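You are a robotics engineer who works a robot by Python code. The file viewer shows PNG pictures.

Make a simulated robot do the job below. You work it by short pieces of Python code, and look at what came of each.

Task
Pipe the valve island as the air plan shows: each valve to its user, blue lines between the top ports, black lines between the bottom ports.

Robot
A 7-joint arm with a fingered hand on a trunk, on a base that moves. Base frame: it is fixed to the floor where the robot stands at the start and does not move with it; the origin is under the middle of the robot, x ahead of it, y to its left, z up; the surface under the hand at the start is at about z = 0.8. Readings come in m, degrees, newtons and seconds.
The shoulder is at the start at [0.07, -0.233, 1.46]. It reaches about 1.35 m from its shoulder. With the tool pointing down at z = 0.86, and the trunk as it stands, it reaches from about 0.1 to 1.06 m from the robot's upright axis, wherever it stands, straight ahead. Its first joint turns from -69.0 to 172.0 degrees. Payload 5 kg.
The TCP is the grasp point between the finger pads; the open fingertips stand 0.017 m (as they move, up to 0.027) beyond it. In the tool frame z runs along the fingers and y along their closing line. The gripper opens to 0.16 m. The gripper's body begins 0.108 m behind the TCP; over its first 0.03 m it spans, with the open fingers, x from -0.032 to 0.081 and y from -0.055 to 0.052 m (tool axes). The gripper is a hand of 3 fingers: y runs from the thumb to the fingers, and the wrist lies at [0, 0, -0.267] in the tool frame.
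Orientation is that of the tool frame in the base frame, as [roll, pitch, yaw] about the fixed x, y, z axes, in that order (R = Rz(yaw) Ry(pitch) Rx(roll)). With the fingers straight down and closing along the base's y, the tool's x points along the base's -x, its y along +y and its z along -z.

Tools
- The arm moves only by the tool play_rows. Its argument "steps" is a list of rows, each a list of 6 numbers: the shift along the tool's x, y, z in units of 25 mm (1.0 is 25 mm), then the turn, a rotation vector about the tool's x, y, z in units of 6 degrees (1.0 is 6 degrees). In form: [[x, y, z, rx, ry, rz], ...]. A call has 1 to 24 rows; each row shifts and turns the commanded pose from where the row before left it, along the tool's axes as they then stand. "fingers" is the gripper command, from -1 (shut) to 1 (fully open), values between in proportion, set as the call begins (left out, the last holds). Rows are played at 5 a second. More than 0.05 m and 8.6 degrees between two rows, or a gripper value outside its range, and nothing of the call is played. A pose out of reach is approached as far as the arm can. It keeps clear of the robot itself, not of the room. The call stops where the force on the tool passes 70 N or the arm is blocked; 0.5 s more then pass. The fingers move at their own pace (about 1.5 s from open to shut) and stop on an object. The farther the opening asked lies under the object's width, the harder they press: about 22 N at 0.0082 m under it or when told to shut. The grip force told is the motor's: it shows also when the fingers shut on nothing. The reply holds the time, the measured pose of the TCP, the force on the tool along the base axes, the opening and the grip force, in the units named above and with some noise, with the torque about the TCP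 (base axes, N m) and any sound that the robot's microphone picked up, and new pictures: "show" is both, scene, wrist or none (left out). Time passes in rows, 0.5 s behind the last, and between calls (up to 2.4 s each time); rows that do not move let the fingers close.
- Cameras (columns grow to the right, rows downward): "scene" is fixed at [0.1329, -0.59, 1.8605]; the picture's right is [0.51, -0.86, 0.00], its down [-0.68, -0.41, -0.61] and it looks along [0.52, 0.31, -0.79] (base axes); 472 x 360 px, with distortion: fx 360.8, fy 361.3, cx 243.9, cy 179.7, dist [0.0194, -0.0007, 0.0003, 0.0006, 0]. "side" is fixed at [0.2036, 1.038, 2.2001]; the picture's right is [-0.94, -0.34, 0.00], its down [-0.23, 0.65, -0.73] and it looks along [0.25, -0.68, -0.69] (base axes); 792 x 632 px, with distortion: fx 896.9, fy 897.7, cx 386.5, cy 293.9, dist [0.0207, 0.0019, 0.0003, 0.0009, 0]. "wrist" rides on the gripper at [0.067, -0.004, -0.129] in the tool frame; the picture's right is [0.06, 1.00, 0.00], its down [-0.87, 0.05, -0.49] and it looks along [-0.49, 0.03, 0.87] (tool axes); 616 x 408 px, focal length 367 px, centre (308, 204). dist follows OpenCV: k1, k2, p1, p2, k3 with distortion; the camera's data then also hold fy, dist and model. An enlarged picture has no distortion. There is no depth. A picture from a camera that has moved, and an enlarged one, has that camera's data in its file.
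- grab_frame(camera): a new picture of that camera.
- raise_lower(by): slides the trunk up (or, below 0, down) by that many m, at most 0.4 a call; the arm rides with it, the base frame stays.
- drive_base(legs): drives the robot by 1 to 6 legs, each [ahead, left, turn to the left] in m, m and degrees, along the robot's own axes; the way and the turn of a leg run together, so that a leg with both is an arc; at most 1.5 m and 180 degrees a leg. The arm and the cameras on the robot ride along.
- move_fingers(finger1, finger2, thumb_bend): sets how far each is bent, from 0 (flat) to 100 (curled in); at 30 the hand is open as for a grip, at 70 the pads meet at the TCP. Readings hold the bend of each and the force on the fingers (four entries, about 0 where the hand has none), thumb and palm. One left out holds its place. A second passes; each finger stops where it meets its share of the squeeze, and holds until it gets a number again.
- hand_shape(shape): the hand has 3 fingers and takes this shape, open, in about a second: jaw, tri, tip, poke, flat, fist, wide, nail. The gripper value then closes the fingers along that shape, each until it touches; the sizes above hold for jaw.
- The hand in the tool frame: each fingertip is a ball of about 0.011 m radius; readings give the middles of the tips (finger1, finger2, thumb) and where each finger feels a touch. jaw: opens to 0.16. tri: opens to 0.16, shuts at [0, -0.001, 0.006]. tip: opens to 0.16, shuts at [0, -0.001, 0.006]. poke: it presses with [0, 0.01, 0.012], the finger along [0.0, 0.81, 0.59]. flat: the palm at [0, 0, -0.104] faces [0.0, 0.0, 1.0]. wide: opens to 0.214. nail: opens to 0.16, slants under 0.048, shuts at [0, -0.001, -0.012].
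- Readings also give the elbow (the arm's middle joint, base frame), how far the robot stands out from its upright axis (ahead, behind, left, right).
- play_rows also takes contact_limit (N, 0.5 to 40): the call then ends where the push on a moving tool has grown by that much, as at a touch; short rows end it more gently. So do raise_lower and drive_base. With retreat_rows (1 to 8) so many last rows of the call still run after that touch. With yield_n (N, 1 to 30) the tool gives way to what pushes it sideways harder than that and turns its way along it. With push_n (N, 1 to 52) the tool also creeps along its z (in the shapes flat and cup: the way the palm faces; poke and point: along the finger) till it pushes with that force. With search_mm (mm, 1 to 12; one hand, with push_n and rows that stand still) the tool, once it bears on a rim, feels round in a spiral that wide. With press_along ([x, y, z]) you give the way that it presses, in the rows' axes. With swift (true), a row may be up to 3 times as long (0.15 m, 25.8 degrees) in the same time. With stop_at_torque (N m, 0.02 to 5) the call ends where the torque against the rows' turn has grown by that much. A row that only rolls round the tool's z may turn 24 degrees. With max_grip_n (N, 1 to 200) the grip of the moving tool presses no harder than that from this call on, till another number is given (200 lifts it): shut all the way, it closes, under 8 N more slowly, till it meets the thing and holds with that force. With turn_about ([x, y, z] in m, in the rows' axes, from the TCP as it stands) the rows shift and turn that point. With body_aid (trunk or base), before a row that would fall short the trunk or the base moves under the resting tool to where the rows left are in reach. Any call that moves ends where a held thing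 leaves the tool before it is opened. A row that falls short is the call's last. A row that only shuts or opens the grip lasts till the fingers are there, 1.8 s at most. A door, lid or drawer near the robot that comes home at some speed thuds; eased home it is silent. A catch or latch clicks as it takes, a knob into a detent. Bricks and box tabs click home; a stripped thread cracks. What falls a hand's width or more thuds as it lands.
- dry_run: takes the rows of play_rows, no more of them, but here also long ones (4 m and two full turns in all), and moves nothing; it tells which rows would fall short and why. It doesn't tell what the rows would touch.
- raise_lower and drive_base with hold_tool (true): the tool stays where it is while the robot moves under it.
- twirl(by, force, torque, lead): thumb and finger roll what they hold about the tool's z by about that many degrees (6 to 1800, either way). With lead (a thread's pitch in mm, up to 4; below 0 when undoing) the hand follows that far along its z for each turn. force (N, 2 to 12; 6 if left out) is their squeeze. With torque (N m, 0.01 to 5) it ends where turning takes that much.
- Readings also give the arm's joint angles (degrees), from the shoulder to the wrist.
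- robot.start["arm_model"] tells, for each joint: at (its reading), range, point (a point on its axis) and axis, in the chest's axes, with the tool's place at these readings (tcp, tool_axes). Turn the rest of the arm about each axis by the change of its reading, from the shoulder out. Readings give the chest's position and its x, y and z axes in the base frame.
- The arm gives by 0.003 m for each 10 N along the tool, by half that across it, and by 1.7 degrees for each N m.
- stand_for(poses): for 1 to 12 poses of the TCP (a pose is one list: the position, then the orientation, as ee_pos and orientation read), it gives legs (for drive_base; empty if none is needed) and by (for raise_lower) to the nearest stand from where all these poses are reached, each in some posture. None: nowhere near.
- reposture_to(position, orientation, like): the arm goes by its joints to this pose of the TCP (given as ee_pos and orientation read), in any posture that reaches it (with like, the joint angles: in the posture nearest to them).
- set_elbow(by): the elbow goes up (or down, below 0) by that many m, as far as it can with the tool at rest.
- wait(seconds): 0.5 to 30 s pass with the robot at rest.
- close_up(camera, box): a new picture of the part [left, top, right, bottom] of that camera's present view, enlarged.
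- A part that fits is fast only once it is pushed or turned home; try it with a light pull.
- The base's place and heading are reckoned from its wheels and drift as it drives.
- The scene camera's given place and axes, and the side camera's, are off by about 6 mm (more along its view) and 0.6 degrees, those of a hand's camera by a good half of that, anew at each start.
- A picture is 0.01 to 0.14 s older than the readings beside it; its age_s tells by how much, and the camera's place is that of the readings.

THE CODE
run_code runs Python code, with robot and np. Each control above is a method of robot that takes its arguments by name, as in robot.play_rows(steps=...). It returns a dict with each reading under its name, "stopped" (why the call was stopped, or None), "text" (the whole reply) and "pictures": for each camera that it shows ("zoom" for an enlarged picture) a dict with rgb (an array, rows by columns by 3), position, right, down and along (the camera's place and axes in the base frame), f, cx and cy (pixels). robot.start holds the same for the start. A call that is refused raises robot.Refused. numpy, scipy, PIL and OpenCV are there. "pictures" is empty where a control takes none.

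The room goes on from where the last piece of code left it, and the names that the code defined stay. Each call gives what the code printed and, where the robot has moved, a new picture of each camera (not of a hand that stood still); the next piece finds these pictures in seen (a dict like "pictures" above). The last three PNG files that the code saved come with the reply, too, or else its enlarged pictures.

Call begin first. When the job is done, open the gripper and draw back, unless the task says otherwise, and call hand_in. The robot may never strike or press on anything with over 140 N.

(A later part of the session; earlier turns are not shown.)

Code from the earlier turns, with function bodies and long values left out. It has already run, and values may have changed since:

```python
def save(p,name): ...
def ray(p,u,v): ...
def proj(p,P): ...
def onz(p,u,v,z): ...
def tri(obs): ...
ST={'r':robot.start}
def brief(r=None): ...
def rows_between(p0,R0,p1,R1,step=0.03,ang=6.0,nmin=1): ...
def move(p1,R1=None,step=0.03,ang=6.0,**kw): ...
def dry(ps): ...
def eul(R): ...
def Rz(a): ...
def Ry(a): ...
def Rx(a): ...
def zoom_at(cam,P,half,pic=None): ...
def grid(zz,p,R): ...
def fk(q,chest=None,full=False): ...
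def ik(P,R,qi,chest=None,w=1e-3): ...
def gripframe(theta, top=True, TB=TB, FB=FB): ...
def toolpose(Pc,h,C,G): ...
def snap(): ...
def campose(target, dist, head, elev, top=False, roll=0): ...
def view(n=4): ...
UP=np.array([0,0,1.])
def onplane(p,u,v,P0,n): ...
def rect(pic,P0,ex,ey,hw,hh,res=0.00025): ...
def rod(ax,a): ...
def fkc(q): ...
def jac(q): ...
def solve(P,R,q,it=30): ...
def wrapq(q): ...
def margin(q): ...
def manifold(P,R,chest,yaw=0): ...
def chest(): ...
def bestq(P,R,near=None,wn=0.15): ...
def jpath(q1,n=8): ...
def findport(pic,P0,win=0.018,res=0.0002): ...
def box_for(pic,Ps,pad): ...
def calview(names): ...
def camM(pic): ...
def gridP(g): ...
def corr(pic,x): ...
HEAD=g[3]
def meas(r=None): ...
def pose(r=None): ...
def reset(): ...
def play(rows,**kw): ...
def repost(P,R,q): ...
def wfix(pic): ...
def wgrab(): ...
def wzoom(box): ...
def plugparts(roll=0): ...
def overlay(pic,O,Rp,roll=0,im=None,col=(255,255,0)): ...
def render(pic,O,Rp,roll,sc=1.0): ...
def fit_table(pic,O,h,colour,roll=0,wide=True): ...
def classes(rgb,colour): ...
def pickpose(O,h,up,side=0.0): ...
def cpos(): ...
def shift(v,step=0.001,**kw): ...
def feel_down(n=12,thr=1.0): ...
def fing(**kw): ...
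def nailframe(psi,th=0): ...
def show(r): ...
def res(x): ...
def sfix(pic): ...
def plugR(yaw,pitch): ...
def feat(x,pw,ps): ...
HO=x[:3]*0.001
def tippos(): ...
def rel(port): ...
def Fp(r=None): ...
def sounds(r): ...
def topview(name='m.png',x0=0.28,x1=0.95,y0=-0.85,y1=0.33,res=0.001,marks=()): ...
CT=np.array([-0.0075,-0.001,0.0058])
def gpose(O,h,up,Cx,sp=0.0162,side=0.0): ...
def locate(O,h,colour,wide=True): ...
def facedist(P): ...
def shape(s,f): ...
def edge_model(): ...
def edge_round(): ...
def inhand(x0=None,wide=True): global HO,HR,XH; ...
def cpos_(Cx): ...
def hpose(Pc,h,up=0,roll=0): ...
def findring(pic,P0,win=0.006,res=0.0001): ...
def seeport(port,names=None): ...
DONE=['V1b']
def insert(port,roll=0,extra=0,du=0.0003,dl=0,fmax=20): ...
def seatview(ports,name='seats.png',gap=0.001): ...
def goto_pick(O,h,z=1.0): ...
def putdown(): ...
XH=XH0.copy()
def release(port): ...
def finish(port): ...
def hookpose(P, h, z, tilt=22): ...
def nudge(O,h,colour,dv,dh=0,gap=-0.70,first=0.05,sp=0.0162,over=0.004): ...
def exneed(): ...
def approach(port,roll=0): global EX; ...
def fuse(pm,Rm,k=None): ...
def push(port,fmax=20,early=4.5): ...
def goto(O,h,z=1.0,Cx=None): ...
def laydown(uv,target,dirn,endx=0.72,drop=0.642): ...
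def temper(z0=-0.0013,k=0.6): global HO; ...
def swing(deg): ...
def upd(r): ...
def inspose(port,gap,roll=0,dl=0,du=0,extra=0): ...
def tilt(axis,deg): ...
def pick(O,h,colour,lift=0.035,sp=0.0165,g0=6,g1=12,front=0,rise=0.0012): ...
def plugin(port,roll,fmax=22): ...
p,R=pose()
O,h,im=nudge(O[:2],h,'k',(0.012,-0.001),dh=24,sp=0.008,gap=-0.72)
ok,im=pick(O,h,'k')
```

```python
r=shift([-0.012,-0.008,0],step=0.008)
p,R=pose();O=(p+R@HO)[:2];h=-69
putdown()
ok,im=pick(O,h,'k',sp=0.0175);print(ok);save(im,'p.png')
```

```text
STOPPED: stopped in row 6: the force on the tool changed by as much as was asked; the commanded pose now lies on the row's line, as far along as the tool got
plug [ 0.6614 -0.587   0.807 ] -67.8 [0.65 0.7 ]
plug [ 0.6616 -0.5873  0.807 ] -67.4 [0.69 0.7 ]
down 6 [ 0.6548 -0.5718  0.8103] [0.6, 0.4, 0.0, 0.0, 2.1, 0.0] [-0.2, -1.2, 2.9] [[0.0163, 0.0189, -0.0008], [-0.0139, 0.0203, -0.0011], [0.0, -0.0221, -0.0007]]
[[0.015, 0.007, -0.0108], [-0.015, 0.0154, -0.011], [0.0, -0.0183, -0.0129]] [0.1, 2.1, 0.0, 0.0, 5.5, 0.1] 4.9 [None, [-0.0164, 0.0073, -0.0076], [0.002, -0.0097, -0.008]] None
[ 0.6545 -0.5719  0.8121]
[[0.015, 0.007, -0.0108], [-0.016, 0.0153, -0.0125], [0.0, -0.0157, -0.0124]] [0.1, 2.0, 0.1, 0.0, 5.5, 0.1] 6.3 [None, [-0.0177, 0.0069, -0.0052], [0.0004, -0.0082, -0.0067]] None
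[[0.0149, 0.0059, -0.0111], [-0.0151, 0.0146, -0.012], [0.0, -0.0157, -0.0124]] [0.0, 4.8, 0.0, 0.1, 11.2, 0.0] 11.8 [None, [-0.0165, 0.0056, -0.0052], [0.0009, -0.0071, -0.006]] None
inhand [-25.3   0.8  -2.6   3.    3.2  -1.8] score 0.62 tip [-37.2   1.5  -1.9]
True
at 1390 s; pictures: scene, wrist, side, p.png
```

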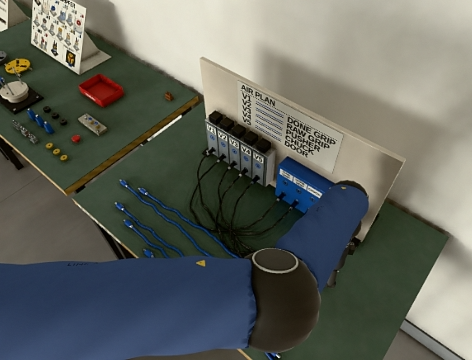

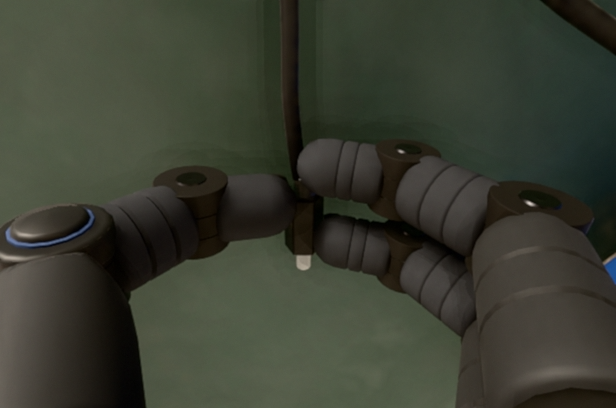

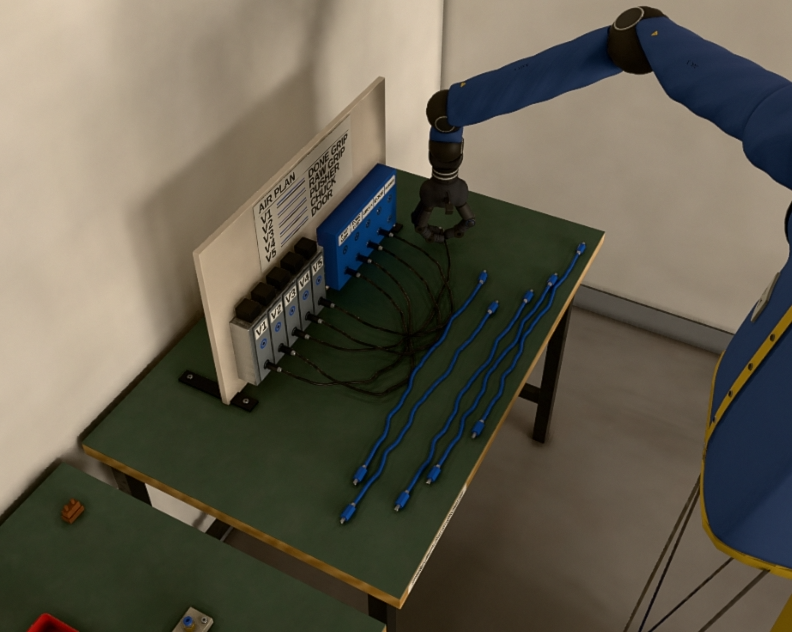

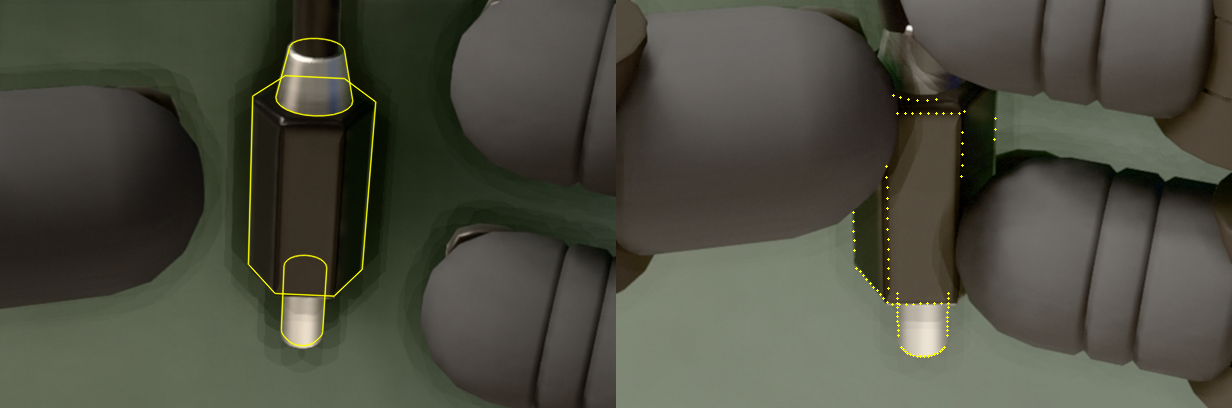

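```python
for ps in [hpose([0.655,-0.56,0.88],-40,0,5),hpose([0.67,-0.54,0.89],HEAD,0,20)]:
    r=move(*ps,step=0.012,ang=4,contact_limit=4);brief()
im=approach('U5b',28);save(im,'a.png')
```

```text
t 1391.5 p [0.6496, -0.5539, 0.8668] o [174.8, -0.1, 140.1] F [0.2, 0.4, -0.3] gap 0.0015 g 11.8 q [84.7, 60.4, -119.1, 68.5, -52.9, 12.1, 52.2] stop None
t 1393.7 p [0.6655, -0.5355, 0.8786] o [160.0, 0.0, 171.9] F [0.0, -0.2, 0.1] gap 0.0013 g 12.3 q [84.6, 58.1, -122.6, 59.4, -48.9, 34.2, 18.0] stop None
[[0.0149, 0.0059, -0.0111], [-0.0151, 0.0146, -0.012], [0.0, -0.0157, -0.0124]] [0.0, 5.0, 0.0, 0.1, 12.1, 0.0] 12.5 [None, [-0.017, 0.0058, -0.0052], [-0.0002, -0.0077, -0.0058]] None
inhand [-25.6   0.7  -2.2   2.4   3.3  -1.4] score 0.71 tip [-37.6   1.2  -1.5]
t 1396.6 p [0.718, -0.5305, 0.8714] o [151.8, 3.6, 169.3] F [-0.1, 1.2, -1.1] gap 0.0013 g 12.6 q [78.7, 54.3, -118.3, 48.4, -43.3, 44.4, 18.3] stop None
seen {'U5b': 0.79} corr [-0.2 -0.6 -0.5] rel [-22.2  -1.   -0.6]
at 1397 s; pictures: scene, wrist, side, a.png
```

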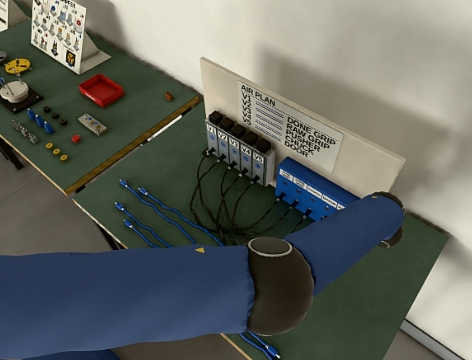

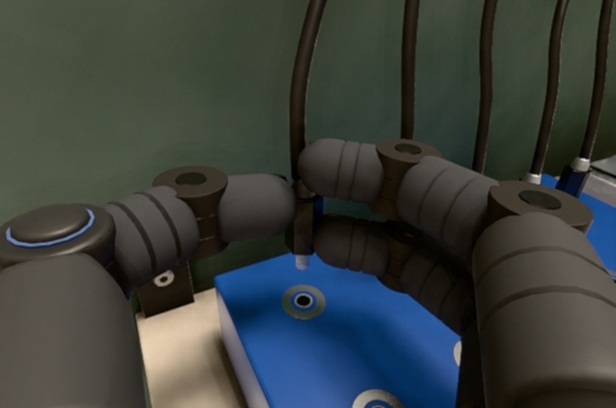

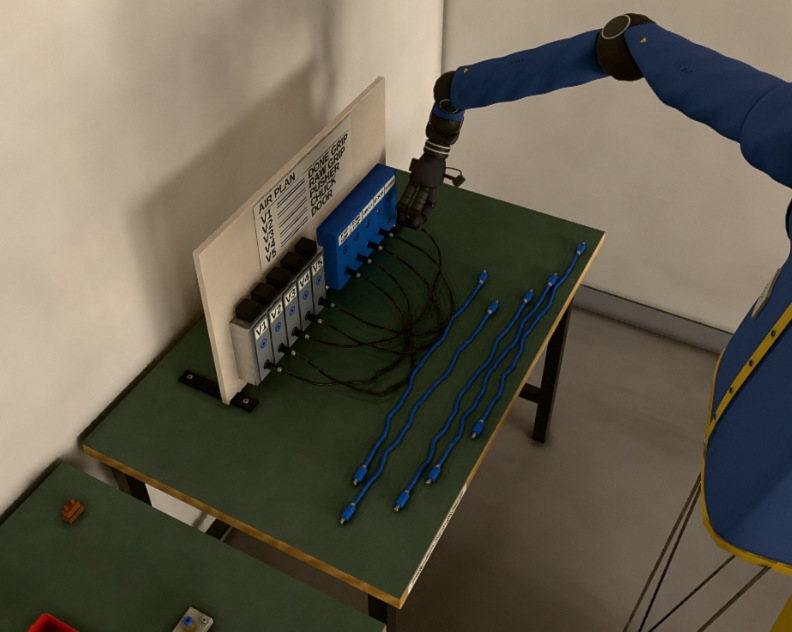

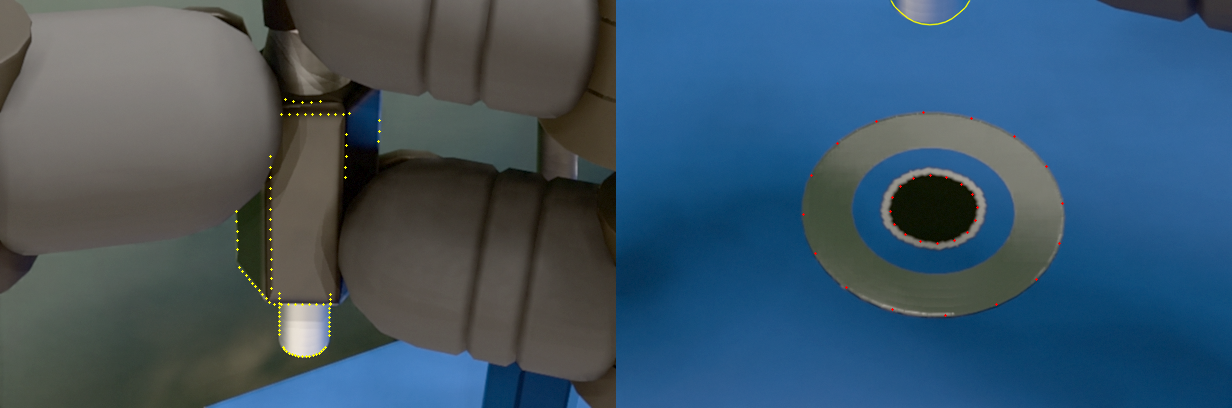

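```python
ok=plugin('U5b',28);print(ok,DONE)
if ok: seatview(['U3b','U4b','U5b']);topview()
```

```text
tempered 0.1
seen {'U5b': 0.78} corr [0.1 0.5 0.3] rel [-12.    0.5   0.3]
SOUND ['heard: snap']
-0:-0,2,-0 1:0,1,-1 2:-0,1,-2 3:-1,1,0 4:-3,0,0 5:-3,1,0 6:-3,1,1 7:-4,0,-0 8:-5,1,1 9:-6,1,-2 10:-7,1,0 11:-9,2,0 12:-10,1,0 13:-10,0,0 14:-12,1,0 15:-12,1,2 16:-12,2,-1['heard: snap']
[0.1, 10.5, 0.0, 0.0, 12.5, 0.0] [-0.04, -0.16, 0.07] [None, [-0.0201, 0.0071, -0.0059], [0.0012, -0.0074, -0.0065]] [16.   0.7 -0.4]
pull [-10.6, -4.4, -4.8, 2.5, 4.5, 6.7] True []
seat [11.4  0.7 -0.4] [ 6.   0.2 -0.8]
[0.1, 0.3, 0.1, 0.0, 0.0, 0.0] [ 0.5 -0.5 -0.3] []
[ 0.2  0.1 -0.6] []
True ['V1b', 'U1b', 'V2b', 'U2b', 'V3b', 'V4b', 'U3b', 'V5b', 'U4b', 'U5b']
at 1419 s; pictures: scene, wrist, side, seats.png, m.png
```

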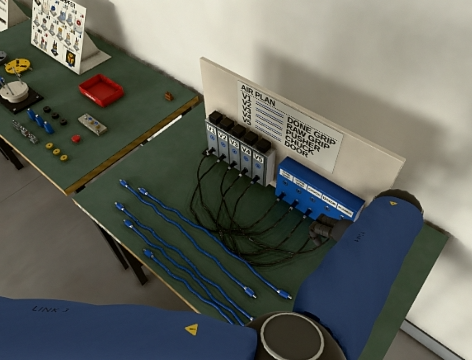

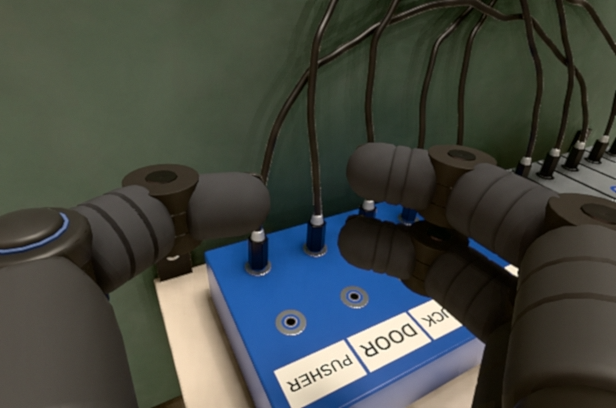

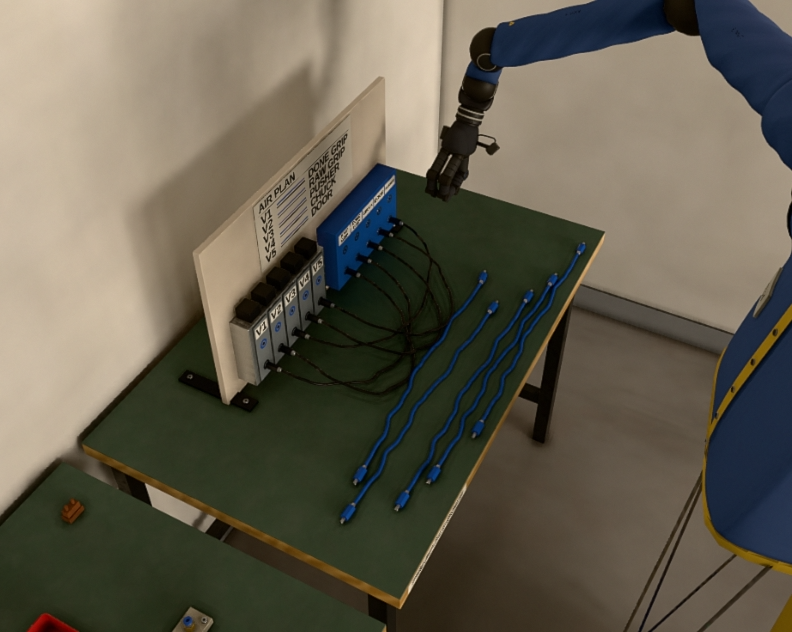

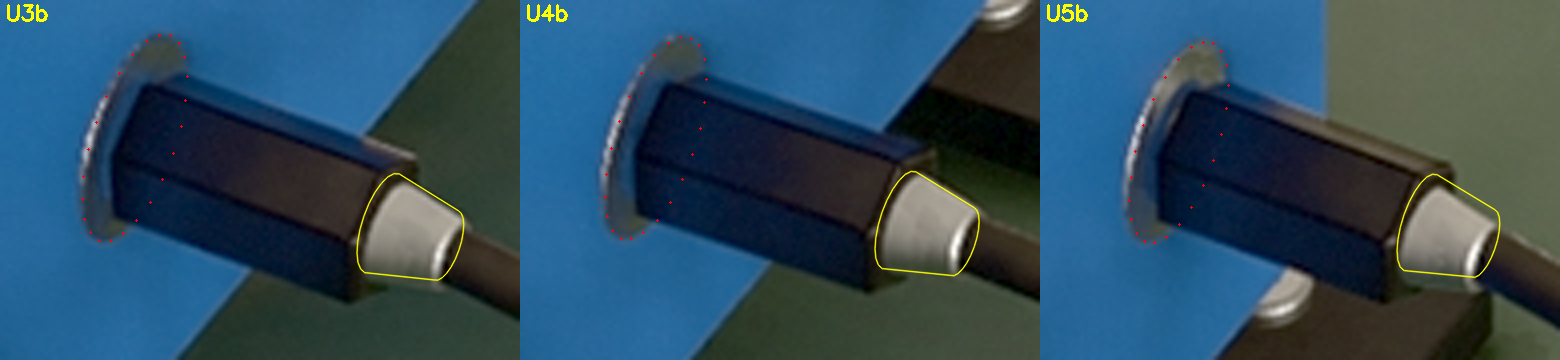

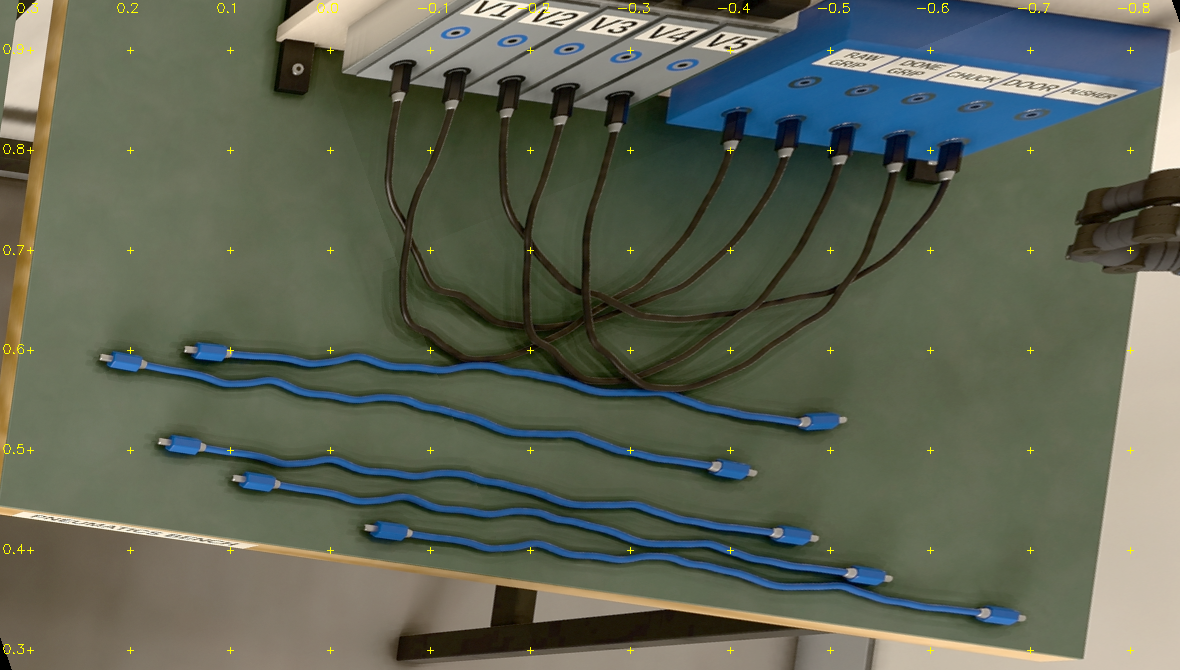

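```python
p,R=pose();move([0.60,-0.50,1.06],R)
O=np.array([0.601,0.135]);h=87
goto(O,h,1.03)
P,R=gpose(O,h,0.06,CT);r=move(P,R)
O,h,im,sc=locate(O,h,'b');save(im,'l.png')
```

```text
[98.7, 21.8, -117.0, 103.7, -65.0, 2.4, -6.1] [0. 0. 0.]
plug [0.5972 0.1331 0.807 ] 83.9 [0.86 1.  ]
at 1427 s; pictures: scene, wrist, side, l.png
```

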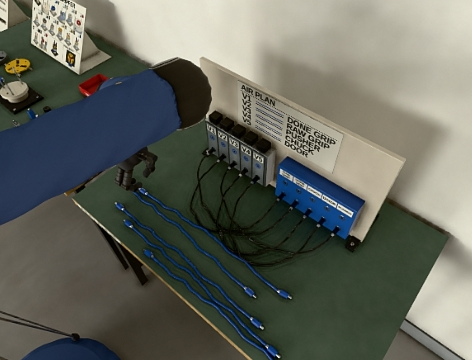

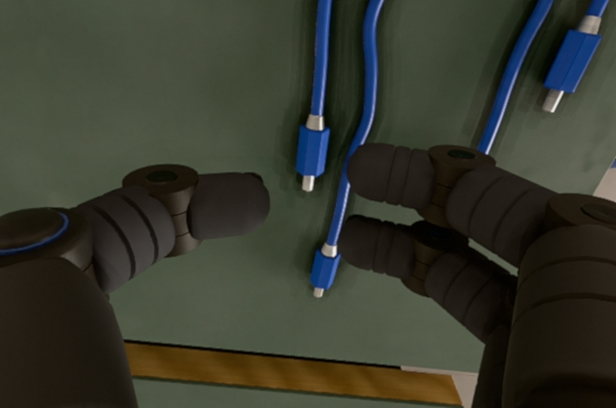

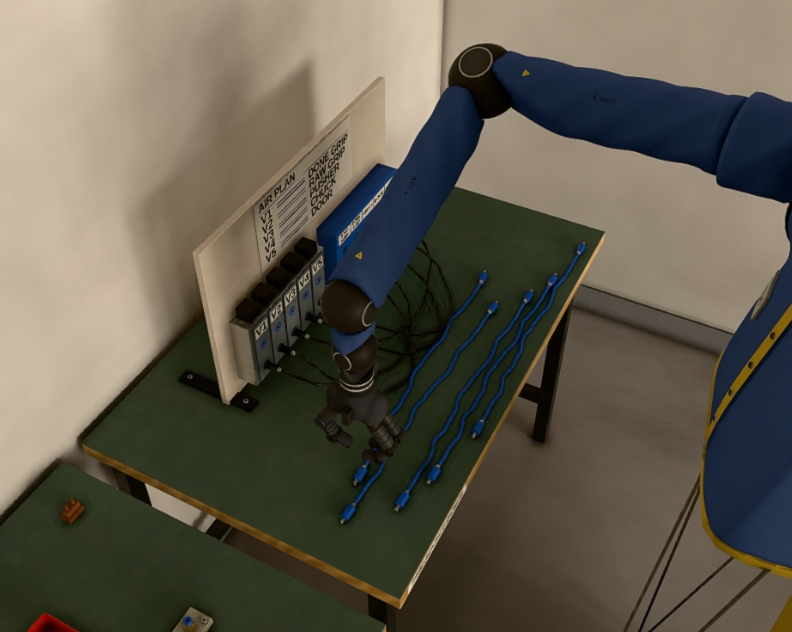

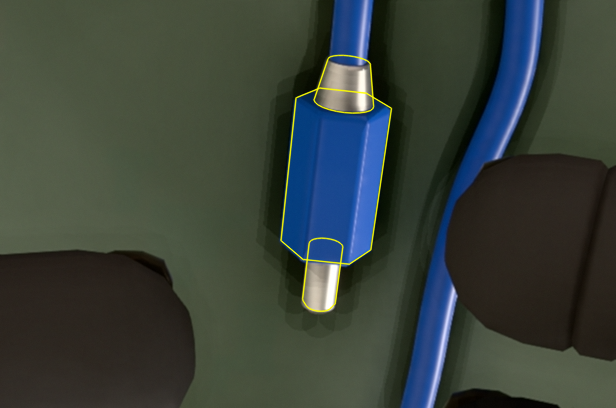

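```python
def nudge(O,h,colour,dv,dh=0,gap=-0.70,first=0.05,sp=0.0162,over=0.004,up=0.008):
    O=np.array(O[:2])
    P,R=gpose(O,h,first,CT,sp);r=move(P,R)
    shape('tip',gap)
    O,h,im,sc=locate(O,h,colour)
    if min(sc)<0.45: print('bad fit');return O,h,im
    P,R=gpose(O,h,0.02,CT,sp);r=move(P,R,step=0.015)
    P,R=gpose(O,h,up,CT,sp);r=move(P,R,step=0.004,contact_limit=4)
    dv=np.array([dv[0],dv[1],0.])
    P,R=gpose(O+dv*(1+over/np.linalg.norm(dv)),h+dh,up,CT,sp);r=move(P,R,step=0.005,ang=4);print('F',r['ft_force'],r['finger forces'])
    P,R=gpose(O+dv,h+dh,up,CT,sp);r=move(P,R,step=0.005)
    r=shift(UP*0.05,step=0.015)
    O,h,im2,sc=locate(O+dv,h+dh,colour)
    return O,h,np.hstack([im,im2])
O,h,im=nudge(O,h,'b',(0.045,-0.008),dh=-8,gap=-0.74,up=0.0102);save(im,'n.png')
```

```text
plug [0.5974 0.1336 0.807 ] 83.9 [0.89 1.  ]
STOPPED: stopped in row 3: the force on the tool changed by as much as was asked; the commanded pose now lies on the row's line, as far along as the tool got
F [-2.1, -0.7, 7.3] [0.1, 0.2, 0.0, 0.1, 0.0, 0.0]
plug [0.6386 0.1296 0.807 ] 70.6 [0.88 1.  ]
at 1439 s; pictures: scene, wrist, side, n.png
```

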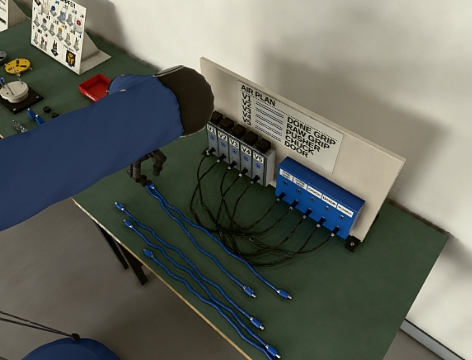

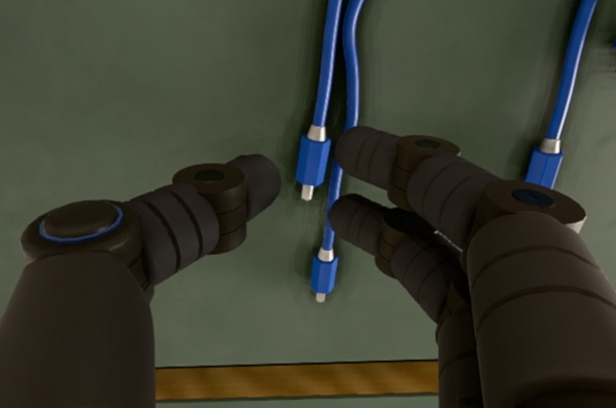

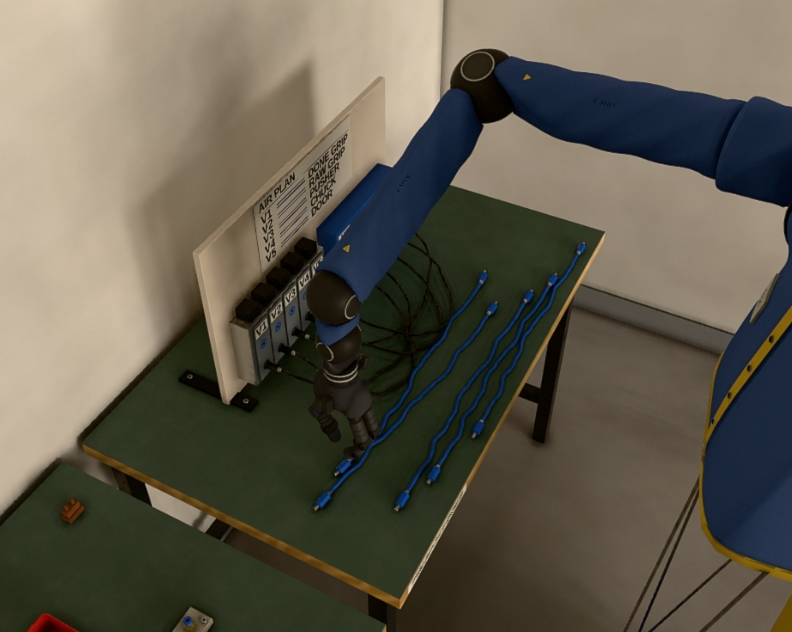

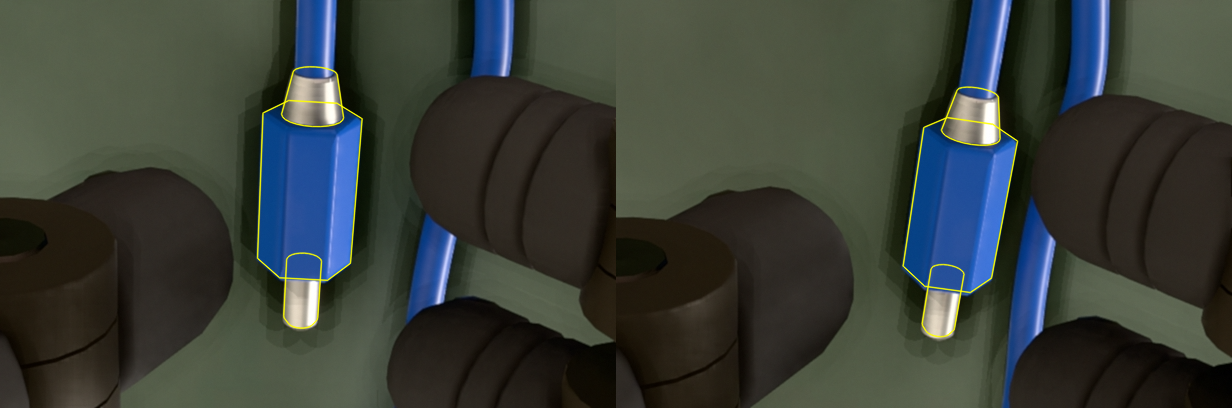

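```python
X=onz(sfix(seen['side']),318,507,0.807);print(X)
O=X[:2];h=74
P,R=gpose(O,h,0.06,CT);r=move(P,R)
ok,im=pick(O,h,'b',sp=0.0172);print(ok);save(im,'p.png')
```

```text
[0.6442 0.215  0.807 ]
plug [0.6444 0.2116 0.807 ] 74.6 [0.82 1.  ]
plug [0.6453 0.211  0.807 ] 74.8 [0.85 1.  ]
down 5 [0.6404 0.195  0.8102] [0.1, 1.6, 0.0, 0.0, 1.8, 0.0] [0.3, -1.0, 3.3] [None, [-0.0148, 0.0176, -0.002], [0.0004, -0.0249, -0.0014]]
[[0.0146, 0.0075, -0.011], [-0.0145, 0.0154, -0.011], [0.0005, -0.0171, -0.0125]] [0.0, 2.2, 0.0, 0.0, 4.8, 0.1] 4.7 [None, [-0.0159, 0.0067, -0.0082], [0.0002, -0.0087, -0.0081]] None
[0.6405 0.1952 0.8118]
[[0.0146, 0.0082, -0.0102], [-0.0151, 0.0139, -0.011], [0.0006, -0.0161, -0.0135]] [0.0, 2.4, 0.0, 0.0, 5.5, 0.0] 6.3 [None, [-0.0185, 0.007, -0.0045], [0.0006, -0.0083, -0.008]] None
[[0.0153, 0.0074, -0.0096], [-0.0151, 0.0139, -0.011], [0.0006, -0.0161, -0.0135]] [0.1, 5.6, 0.0, 0.0, 12.2, 0.0] 11.9 [None, [-0.0191, 0.0059, -0.0032], [-0.0012, -0.0073, -0.006]] None
inhand [-25.3   0.4  -2.1   2.3   5.   -3.2] score 0.64 tip [-37.2   0.8  -1.1]
True
at 1458 s; pictures: scene, wrist, side, p.png
```

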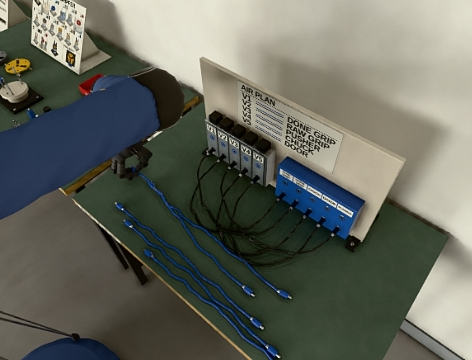

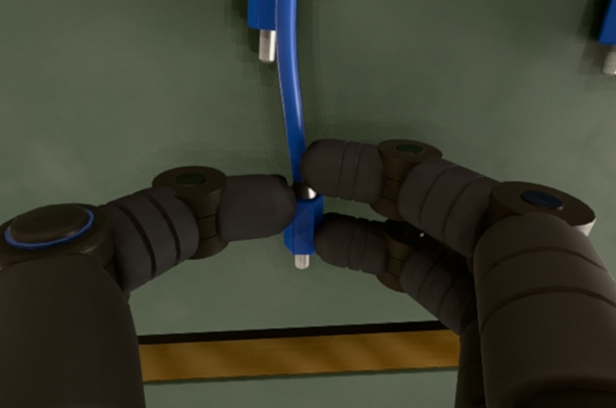

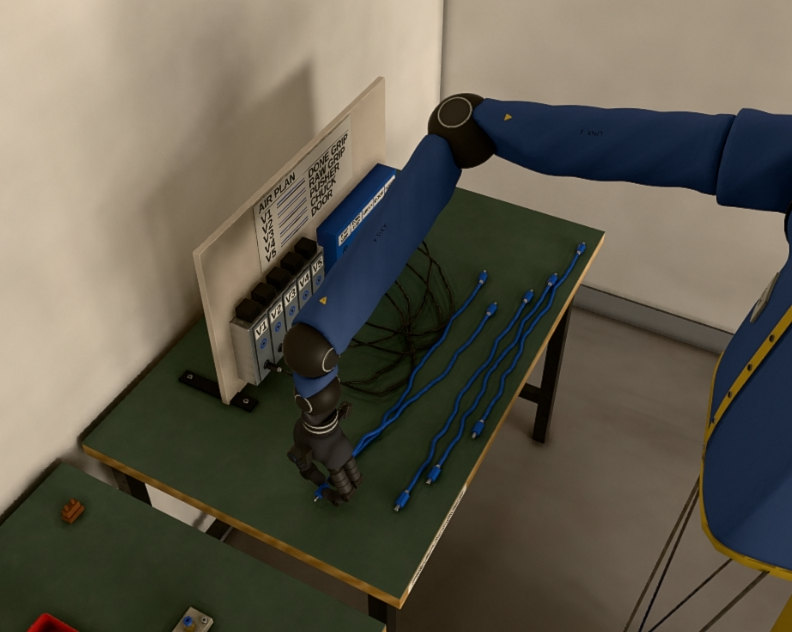

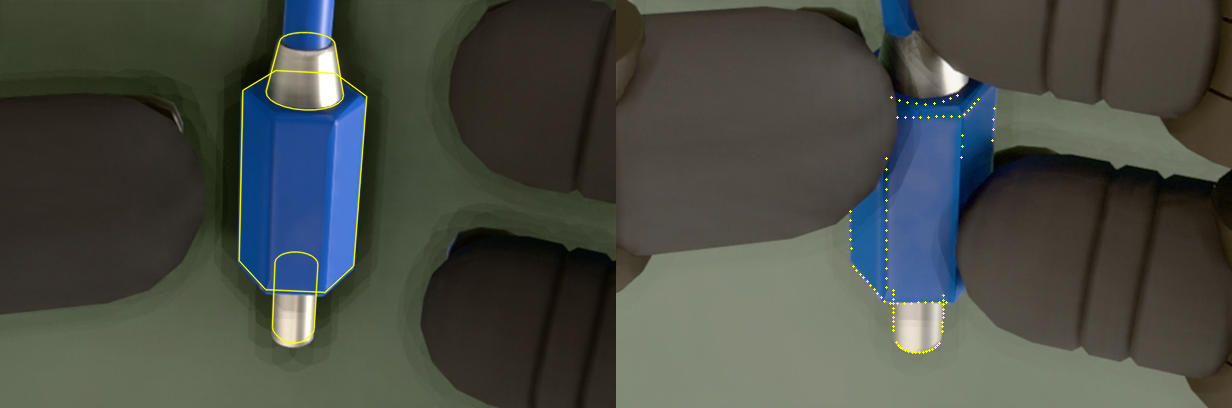

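```python
for ps in [hpose([0.64,0.15,0.97],55,8),hpose([0.70,0.02,1.03],15,10),hpose([0.74,-0.05,1.0],HEAD,5,8)]:
    r=move(*ps,step=0.015,ang=4);brief()
im=approach('V2t',10);save(im,'a.png')
```

```text
t 1460.0 p [0.6363, 0.1467, 0.9585] o [-180.0, 7.9, -124.9] F [0.1, -0.4, -0.3] gap 0.0016 g 11.6 q [89.0, 23.1, -111.2, 98.4, -61.3, -7.1, 19.0] stop None
t 1462.6 p [0.6938, 0.0188, 1.0141] o [179.9, 10.1, -165.1] F [-0.4, -0.3, 0.0] gap 0.0016 g 11.3 q [91.3, 33.0, -107.4, 99.3, -67.1, -9.7, 50.4] stop None
t 1464.6 p [0.7339, -0.0469, 0.9867] o [171.9, 5.3, 171.9] F [-0.1, 0.1, 0.2] gap 0.0016 g 12.2 q [86.4, 37.7, -103.7, 90.0, -64.5, -3.8, 59.5] stop None
[[0.0153, 0.0074, -0.0096], [-0.0142, 0.0125, -0.0106], [0.0006, -0.0161, -0.0135]] [0.0, 5.9, 0.1, 0.1, 12.6, 0.0] 12.3 [None, [-0.0188, 0.0057, -0.0044], [-0.0026, -0.0076, -0.0064]] None
inhand [-23.9   0.1  -4.2   1.4   4.6  -4.1] score 0.55 tip [-35.8   0.4  -3.2]
t 1467.9 p [0.7882, -0.0582, 0.9296] o [169.8, 5.0, 170.4] F [0.7, 0.4, -0.3] gap 0.0016 g 12.4 q [82.6, 34.4, -104.4, 78.0, -59.5, -0.5, 53.0] stop None
seen {'V2t': 0.68, 'V3t': 0.72} corr [0.7 0.4 0.6] rel [-21.    1.2   1.3]
at 1468 s; pictures: scene, wrist, side, a.png
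```

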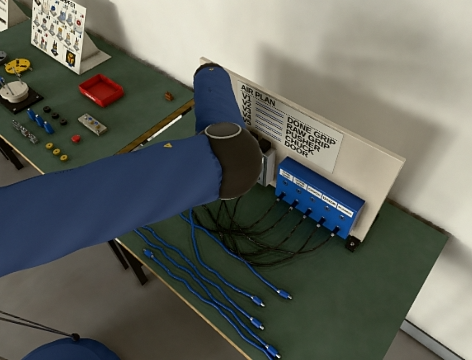

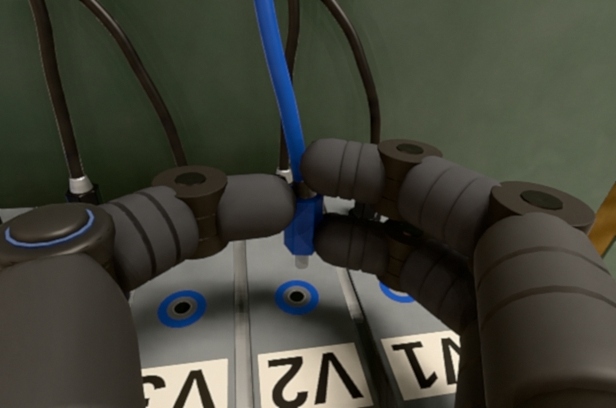

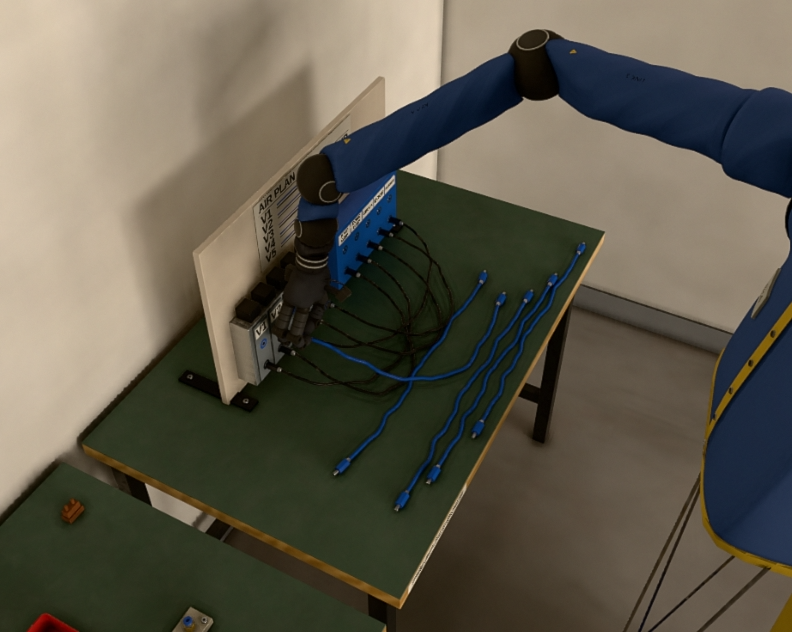

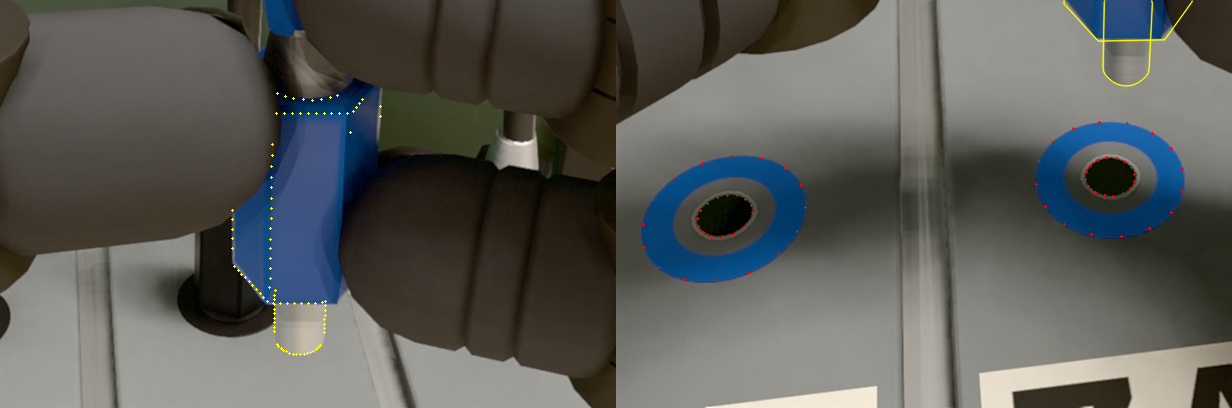

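```python
temper()
ok=plugin('V2t',10);print(ok,DONE)
if ok: topview()
```

```text
tempered 1.1
tempered 0.5
seen {'V2t': 0.68, 'V3t': 0.72} corr [-0.5  0.7 -0.1] rel [-12.6   0.6  -0.1]
SOUND ['heard: snap']
0:0,1,-0 1:-0,1,-0 2:-0,0,0 3:0,2,1 4:-2,1,-0 5:-3,1,0 6:-3,1,-0 7:-3,1,0 8:-4,0,0 9:-7,2,0 10:-7,0,1 11:-9,0,1 12:-10,0,0 13:-12,1,0 14:-9,1,1 15:-9,1,-1 16:-11,0,-0['heard: snap']
[0.0, 9.8, 0.0, 0.1, 13.4, 0.0] [-0.01, -0.15, 0.07] [None, [-0.0187, 0.0071, -0.0046], [-0.0003, -0.0067, -0.0059]] [16.   0.7 -0. ]
pull [-12.0, -7.3, -3.4, 0.6, 2.4, 5.6] True []
seat [11.4  0.7 -0. ] [ 2.9  2.  -1.7]
[0.0, 0.2, 0.1, 0.1, 0.1, 0.0] [ 0.3  0.5 -0.4] []
[-0.1  0.4  0.1] []
True ['V1b', 'U1b', 'V2b', 'U2b', 'V3b', 'V4b', 'U3b', 'V5b', 'U4b', 'U5b', 'V2t']
at 1487 s; pictures: scene, wrist, side, m.png
```

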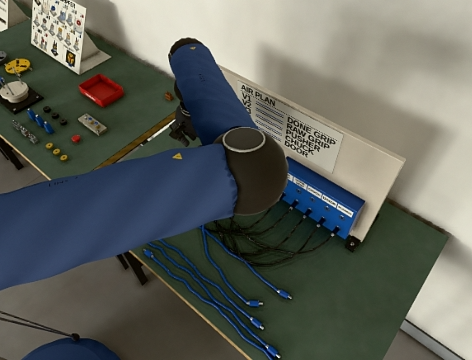

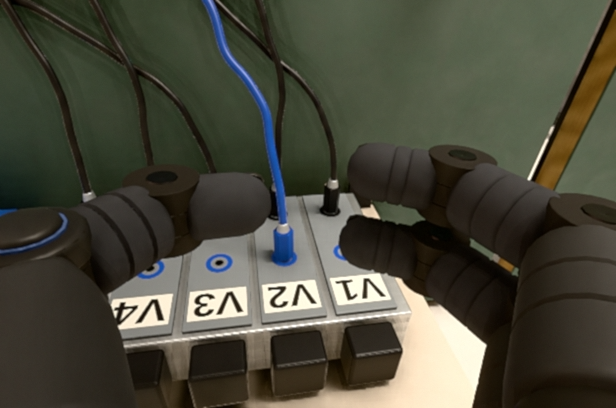

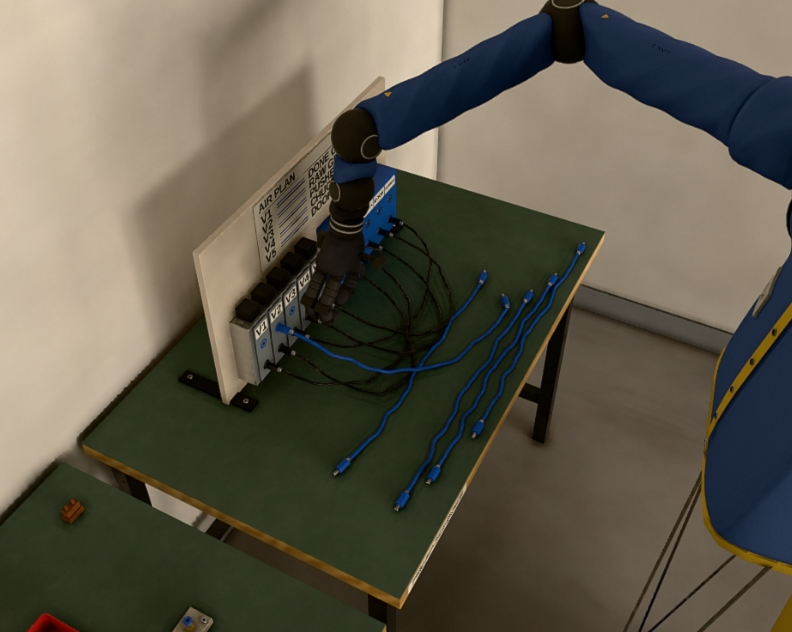

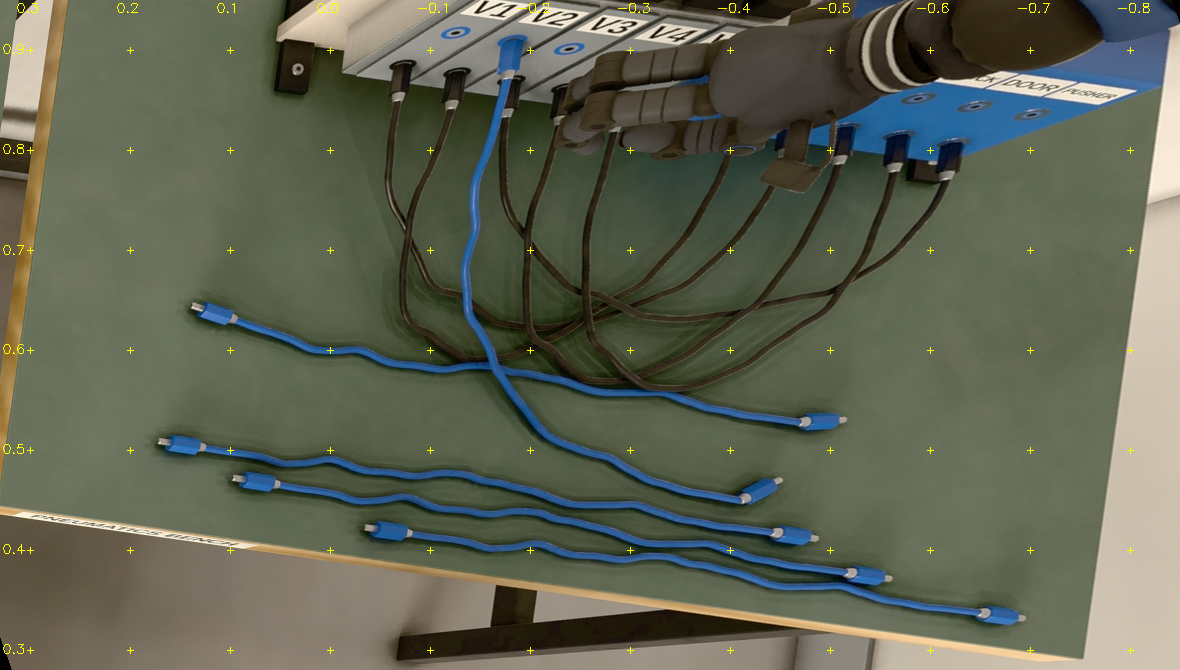

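```python
p,R=pose();move([0.66,-0.10,1.08],R)
O=np.array([0.466,-0.443]);h=-63
goto(O,h,1.03)
O,h,im=nudge(O,h,'b',(0.016,-0.002),dh=-24,gap=-0.72,sp=0.018);save(im,'n.png')
```

```text
[84.4, 78.9, -98.8, 112.4, -77.3, -6.9, 96.2] [0. 0. 0.]
plug [ 0.4657 -0.4345  0.807 ] -62.5 [0.76 1.  ]
F [-0.5, -0.9, -0.4] [0.1, 0.1, 0.0, 0.0, 0.1, 0.0]
plug [ 0.4784 -0.4365  0.807 ] -90.8 [0.81 1.  ]
at 1505 s; pictures: scene, wrist, side, n.png
```

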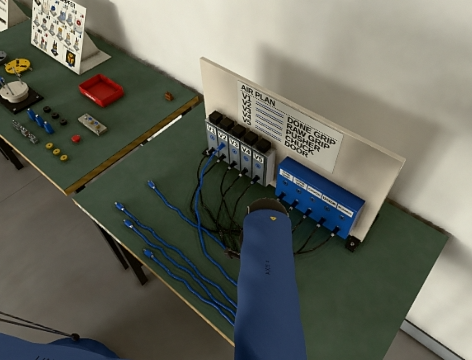

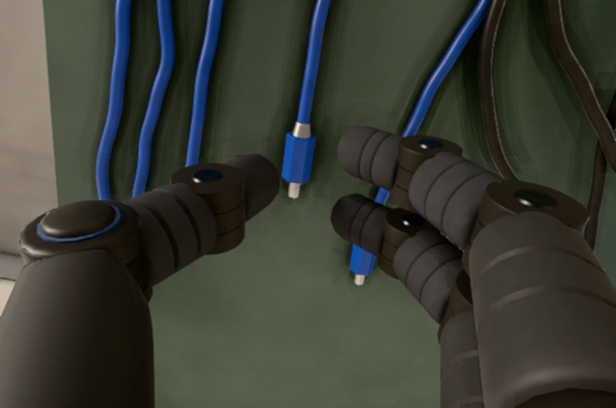

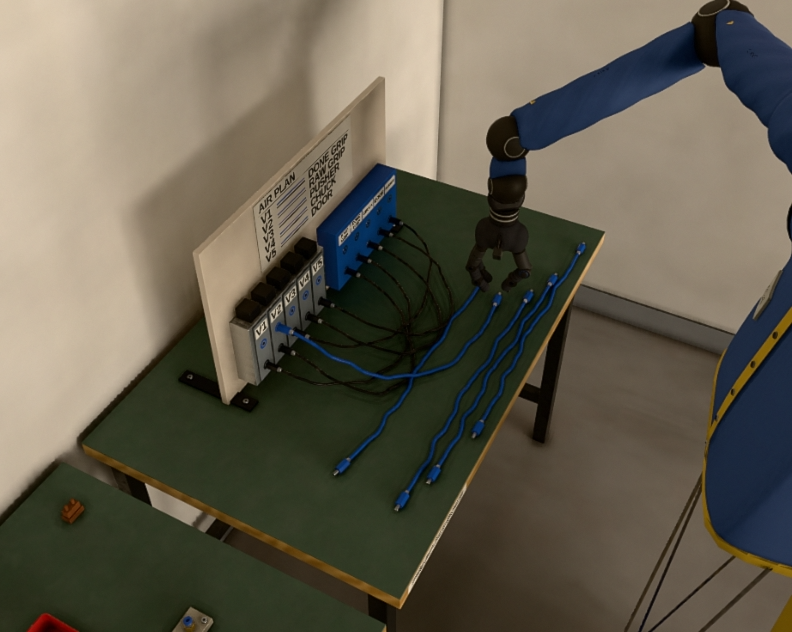

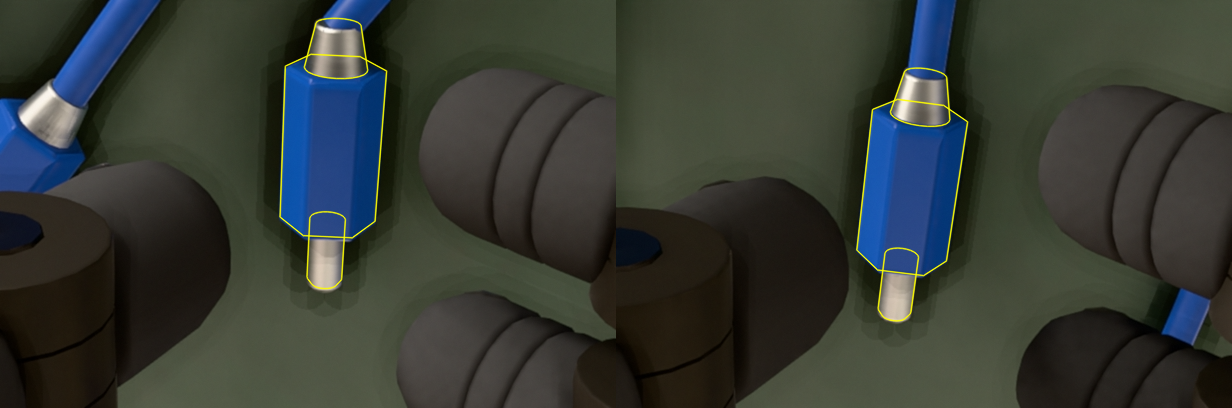

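```python
def good(ok): return ok and ST['r']['finger forces'][4]>9 and -26.6<XH[0]<-23.8 and -3<XH[3]<6
ok,im=pick(O,h,'b',sp=0.0172);print(ok,good(ok));save(im,'p.png')
if good(ok):
    for ps in [hpose([0.52,-0.42,0.95],-70,5),hpose([0.62,-0.38,1.02],-30,10),hpose([0.69,-0.33,1.0],HEAD,5,8)]:
        r=move(*ps,step=0.015,ang=4);brief()
    im=approach('U1t',10);save(im,'a.png')
```

```text
plug [ 0.4786 -0.4371  0.807 ] -90.9 [0.74 1.  ]
plug [ 0.4786 -0.4378  0.807 ] -90.9 [0.72 1.  ]
down 5 [ 0.4787 -0.4204  0.8105] [0.5, 0.3, 0.0, 0.1, 0.7, 0.0] [0.5, 0.1, 1.6] [[0.0158, 0.0174, -0.0013], None, [-0.0004, -0.0246, -0.0011]]
[[0.0148, 0.007, -0.0118], [-0.0146, 0.0149, -0.0109], [0.0006, -0.0173, -0.0128]] [0.1, 3.2, 0.0, 0.0, 6.2, 0.1] 4.7 [None, [-0.0167, 0.0073, -0.0068], [0.0009, -0.0095, -0.008]] None
[ 0.4786 -0.4205  0.8118]
[[0.0148, 0.007, -0.0118], [-0.0146, 0.0134, -0.0108], [-0.0003, -0.0172, -0.0145]] [0.1, 2.3, 0.1, 0.0, 5.7, 0.0] 5.4 [None, [-0.0191, 0.0062, -0.0037], [0.0014, -0.0078, -0.0074]] None
[[0.0148, 0.0072, -0.0107], [-0.0147, 0.0133, -0.0111], [-0.0004, -0.0162, -0.0134]] [0.0, 5.7, 0.1, 0.1, 12.1, 0.0] 12.1 [None, [-0.0164, 0.0064, -0.0039], [-0.0011, -0.0063, -0.0061]] None
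inhand [-25.    0.2  -2.4   1.9   4.2  -5. ] score 0.64 tip [-37.    0.6  -1.6]
True True
t 1524.5 p [0.5178, -0.414, 0.9352] o [-179.6, 4.9, 110.1] F [0.2, -0.1, -0.9] gap 0.001 g 11.4 q [75.4, 70.3, -97.1, 103.2, -72.0, -14.4, 102.1] stop None
t 1527.3 p [0.6146, -0.378, 1.0075] o [180.0, 10.0, 150.1] F [0.2, 0.3, -0.7] gap 0.001 g 12.1 q [82.9, 65.6, -96.3, 101.4, -73.8, -14.8, 64.7] stop None
t 1529.1 p [0.6834, -0.3284, 0.989] o [171.7, 5.1, 171.6] F [-0.3, -1.0, -0.9] gap 0.0009 g 12.3 q [81.1, 59.8, -94.8, 89.5, -68.3, -1.2, 37.1] stop None
[[0.0148, 0.0072, -0.0107], [-0.0147, 0.0133, -0.0111], [-0.0004, -0.0162, -0.0134]] [0.0, 5.9, 0.1, 0.0, 12.5, 0.0] 12.0 [None, [-0.0172, 0.0055, -0.0051], [-0.0008, -0.007, -0.0059]] None
inhand [-23.9   0.2  -3.9   1.4   3.4  -3.9] score 0.66 tip [-35.9   0.5  -3.2]
t 1532.5 p [0.7514, -0.3244, 0.9289] o [169.7, 4.8, 170.3] F [-1.1, 0.3, 0.2] gap 0.0009 g 12.1 q [76.8, 52.3, -94.8, 74.8, -63.5, 2.1, 31.5] stop None
seen {'U1t': 0.8, 'U2t': 0.8} corr [ 0.1  0.3 -0.4] rel [-21.6   0.3  -0.5]
at 1533 s; pictures: scene, wrist, side, p.png, a.png
```

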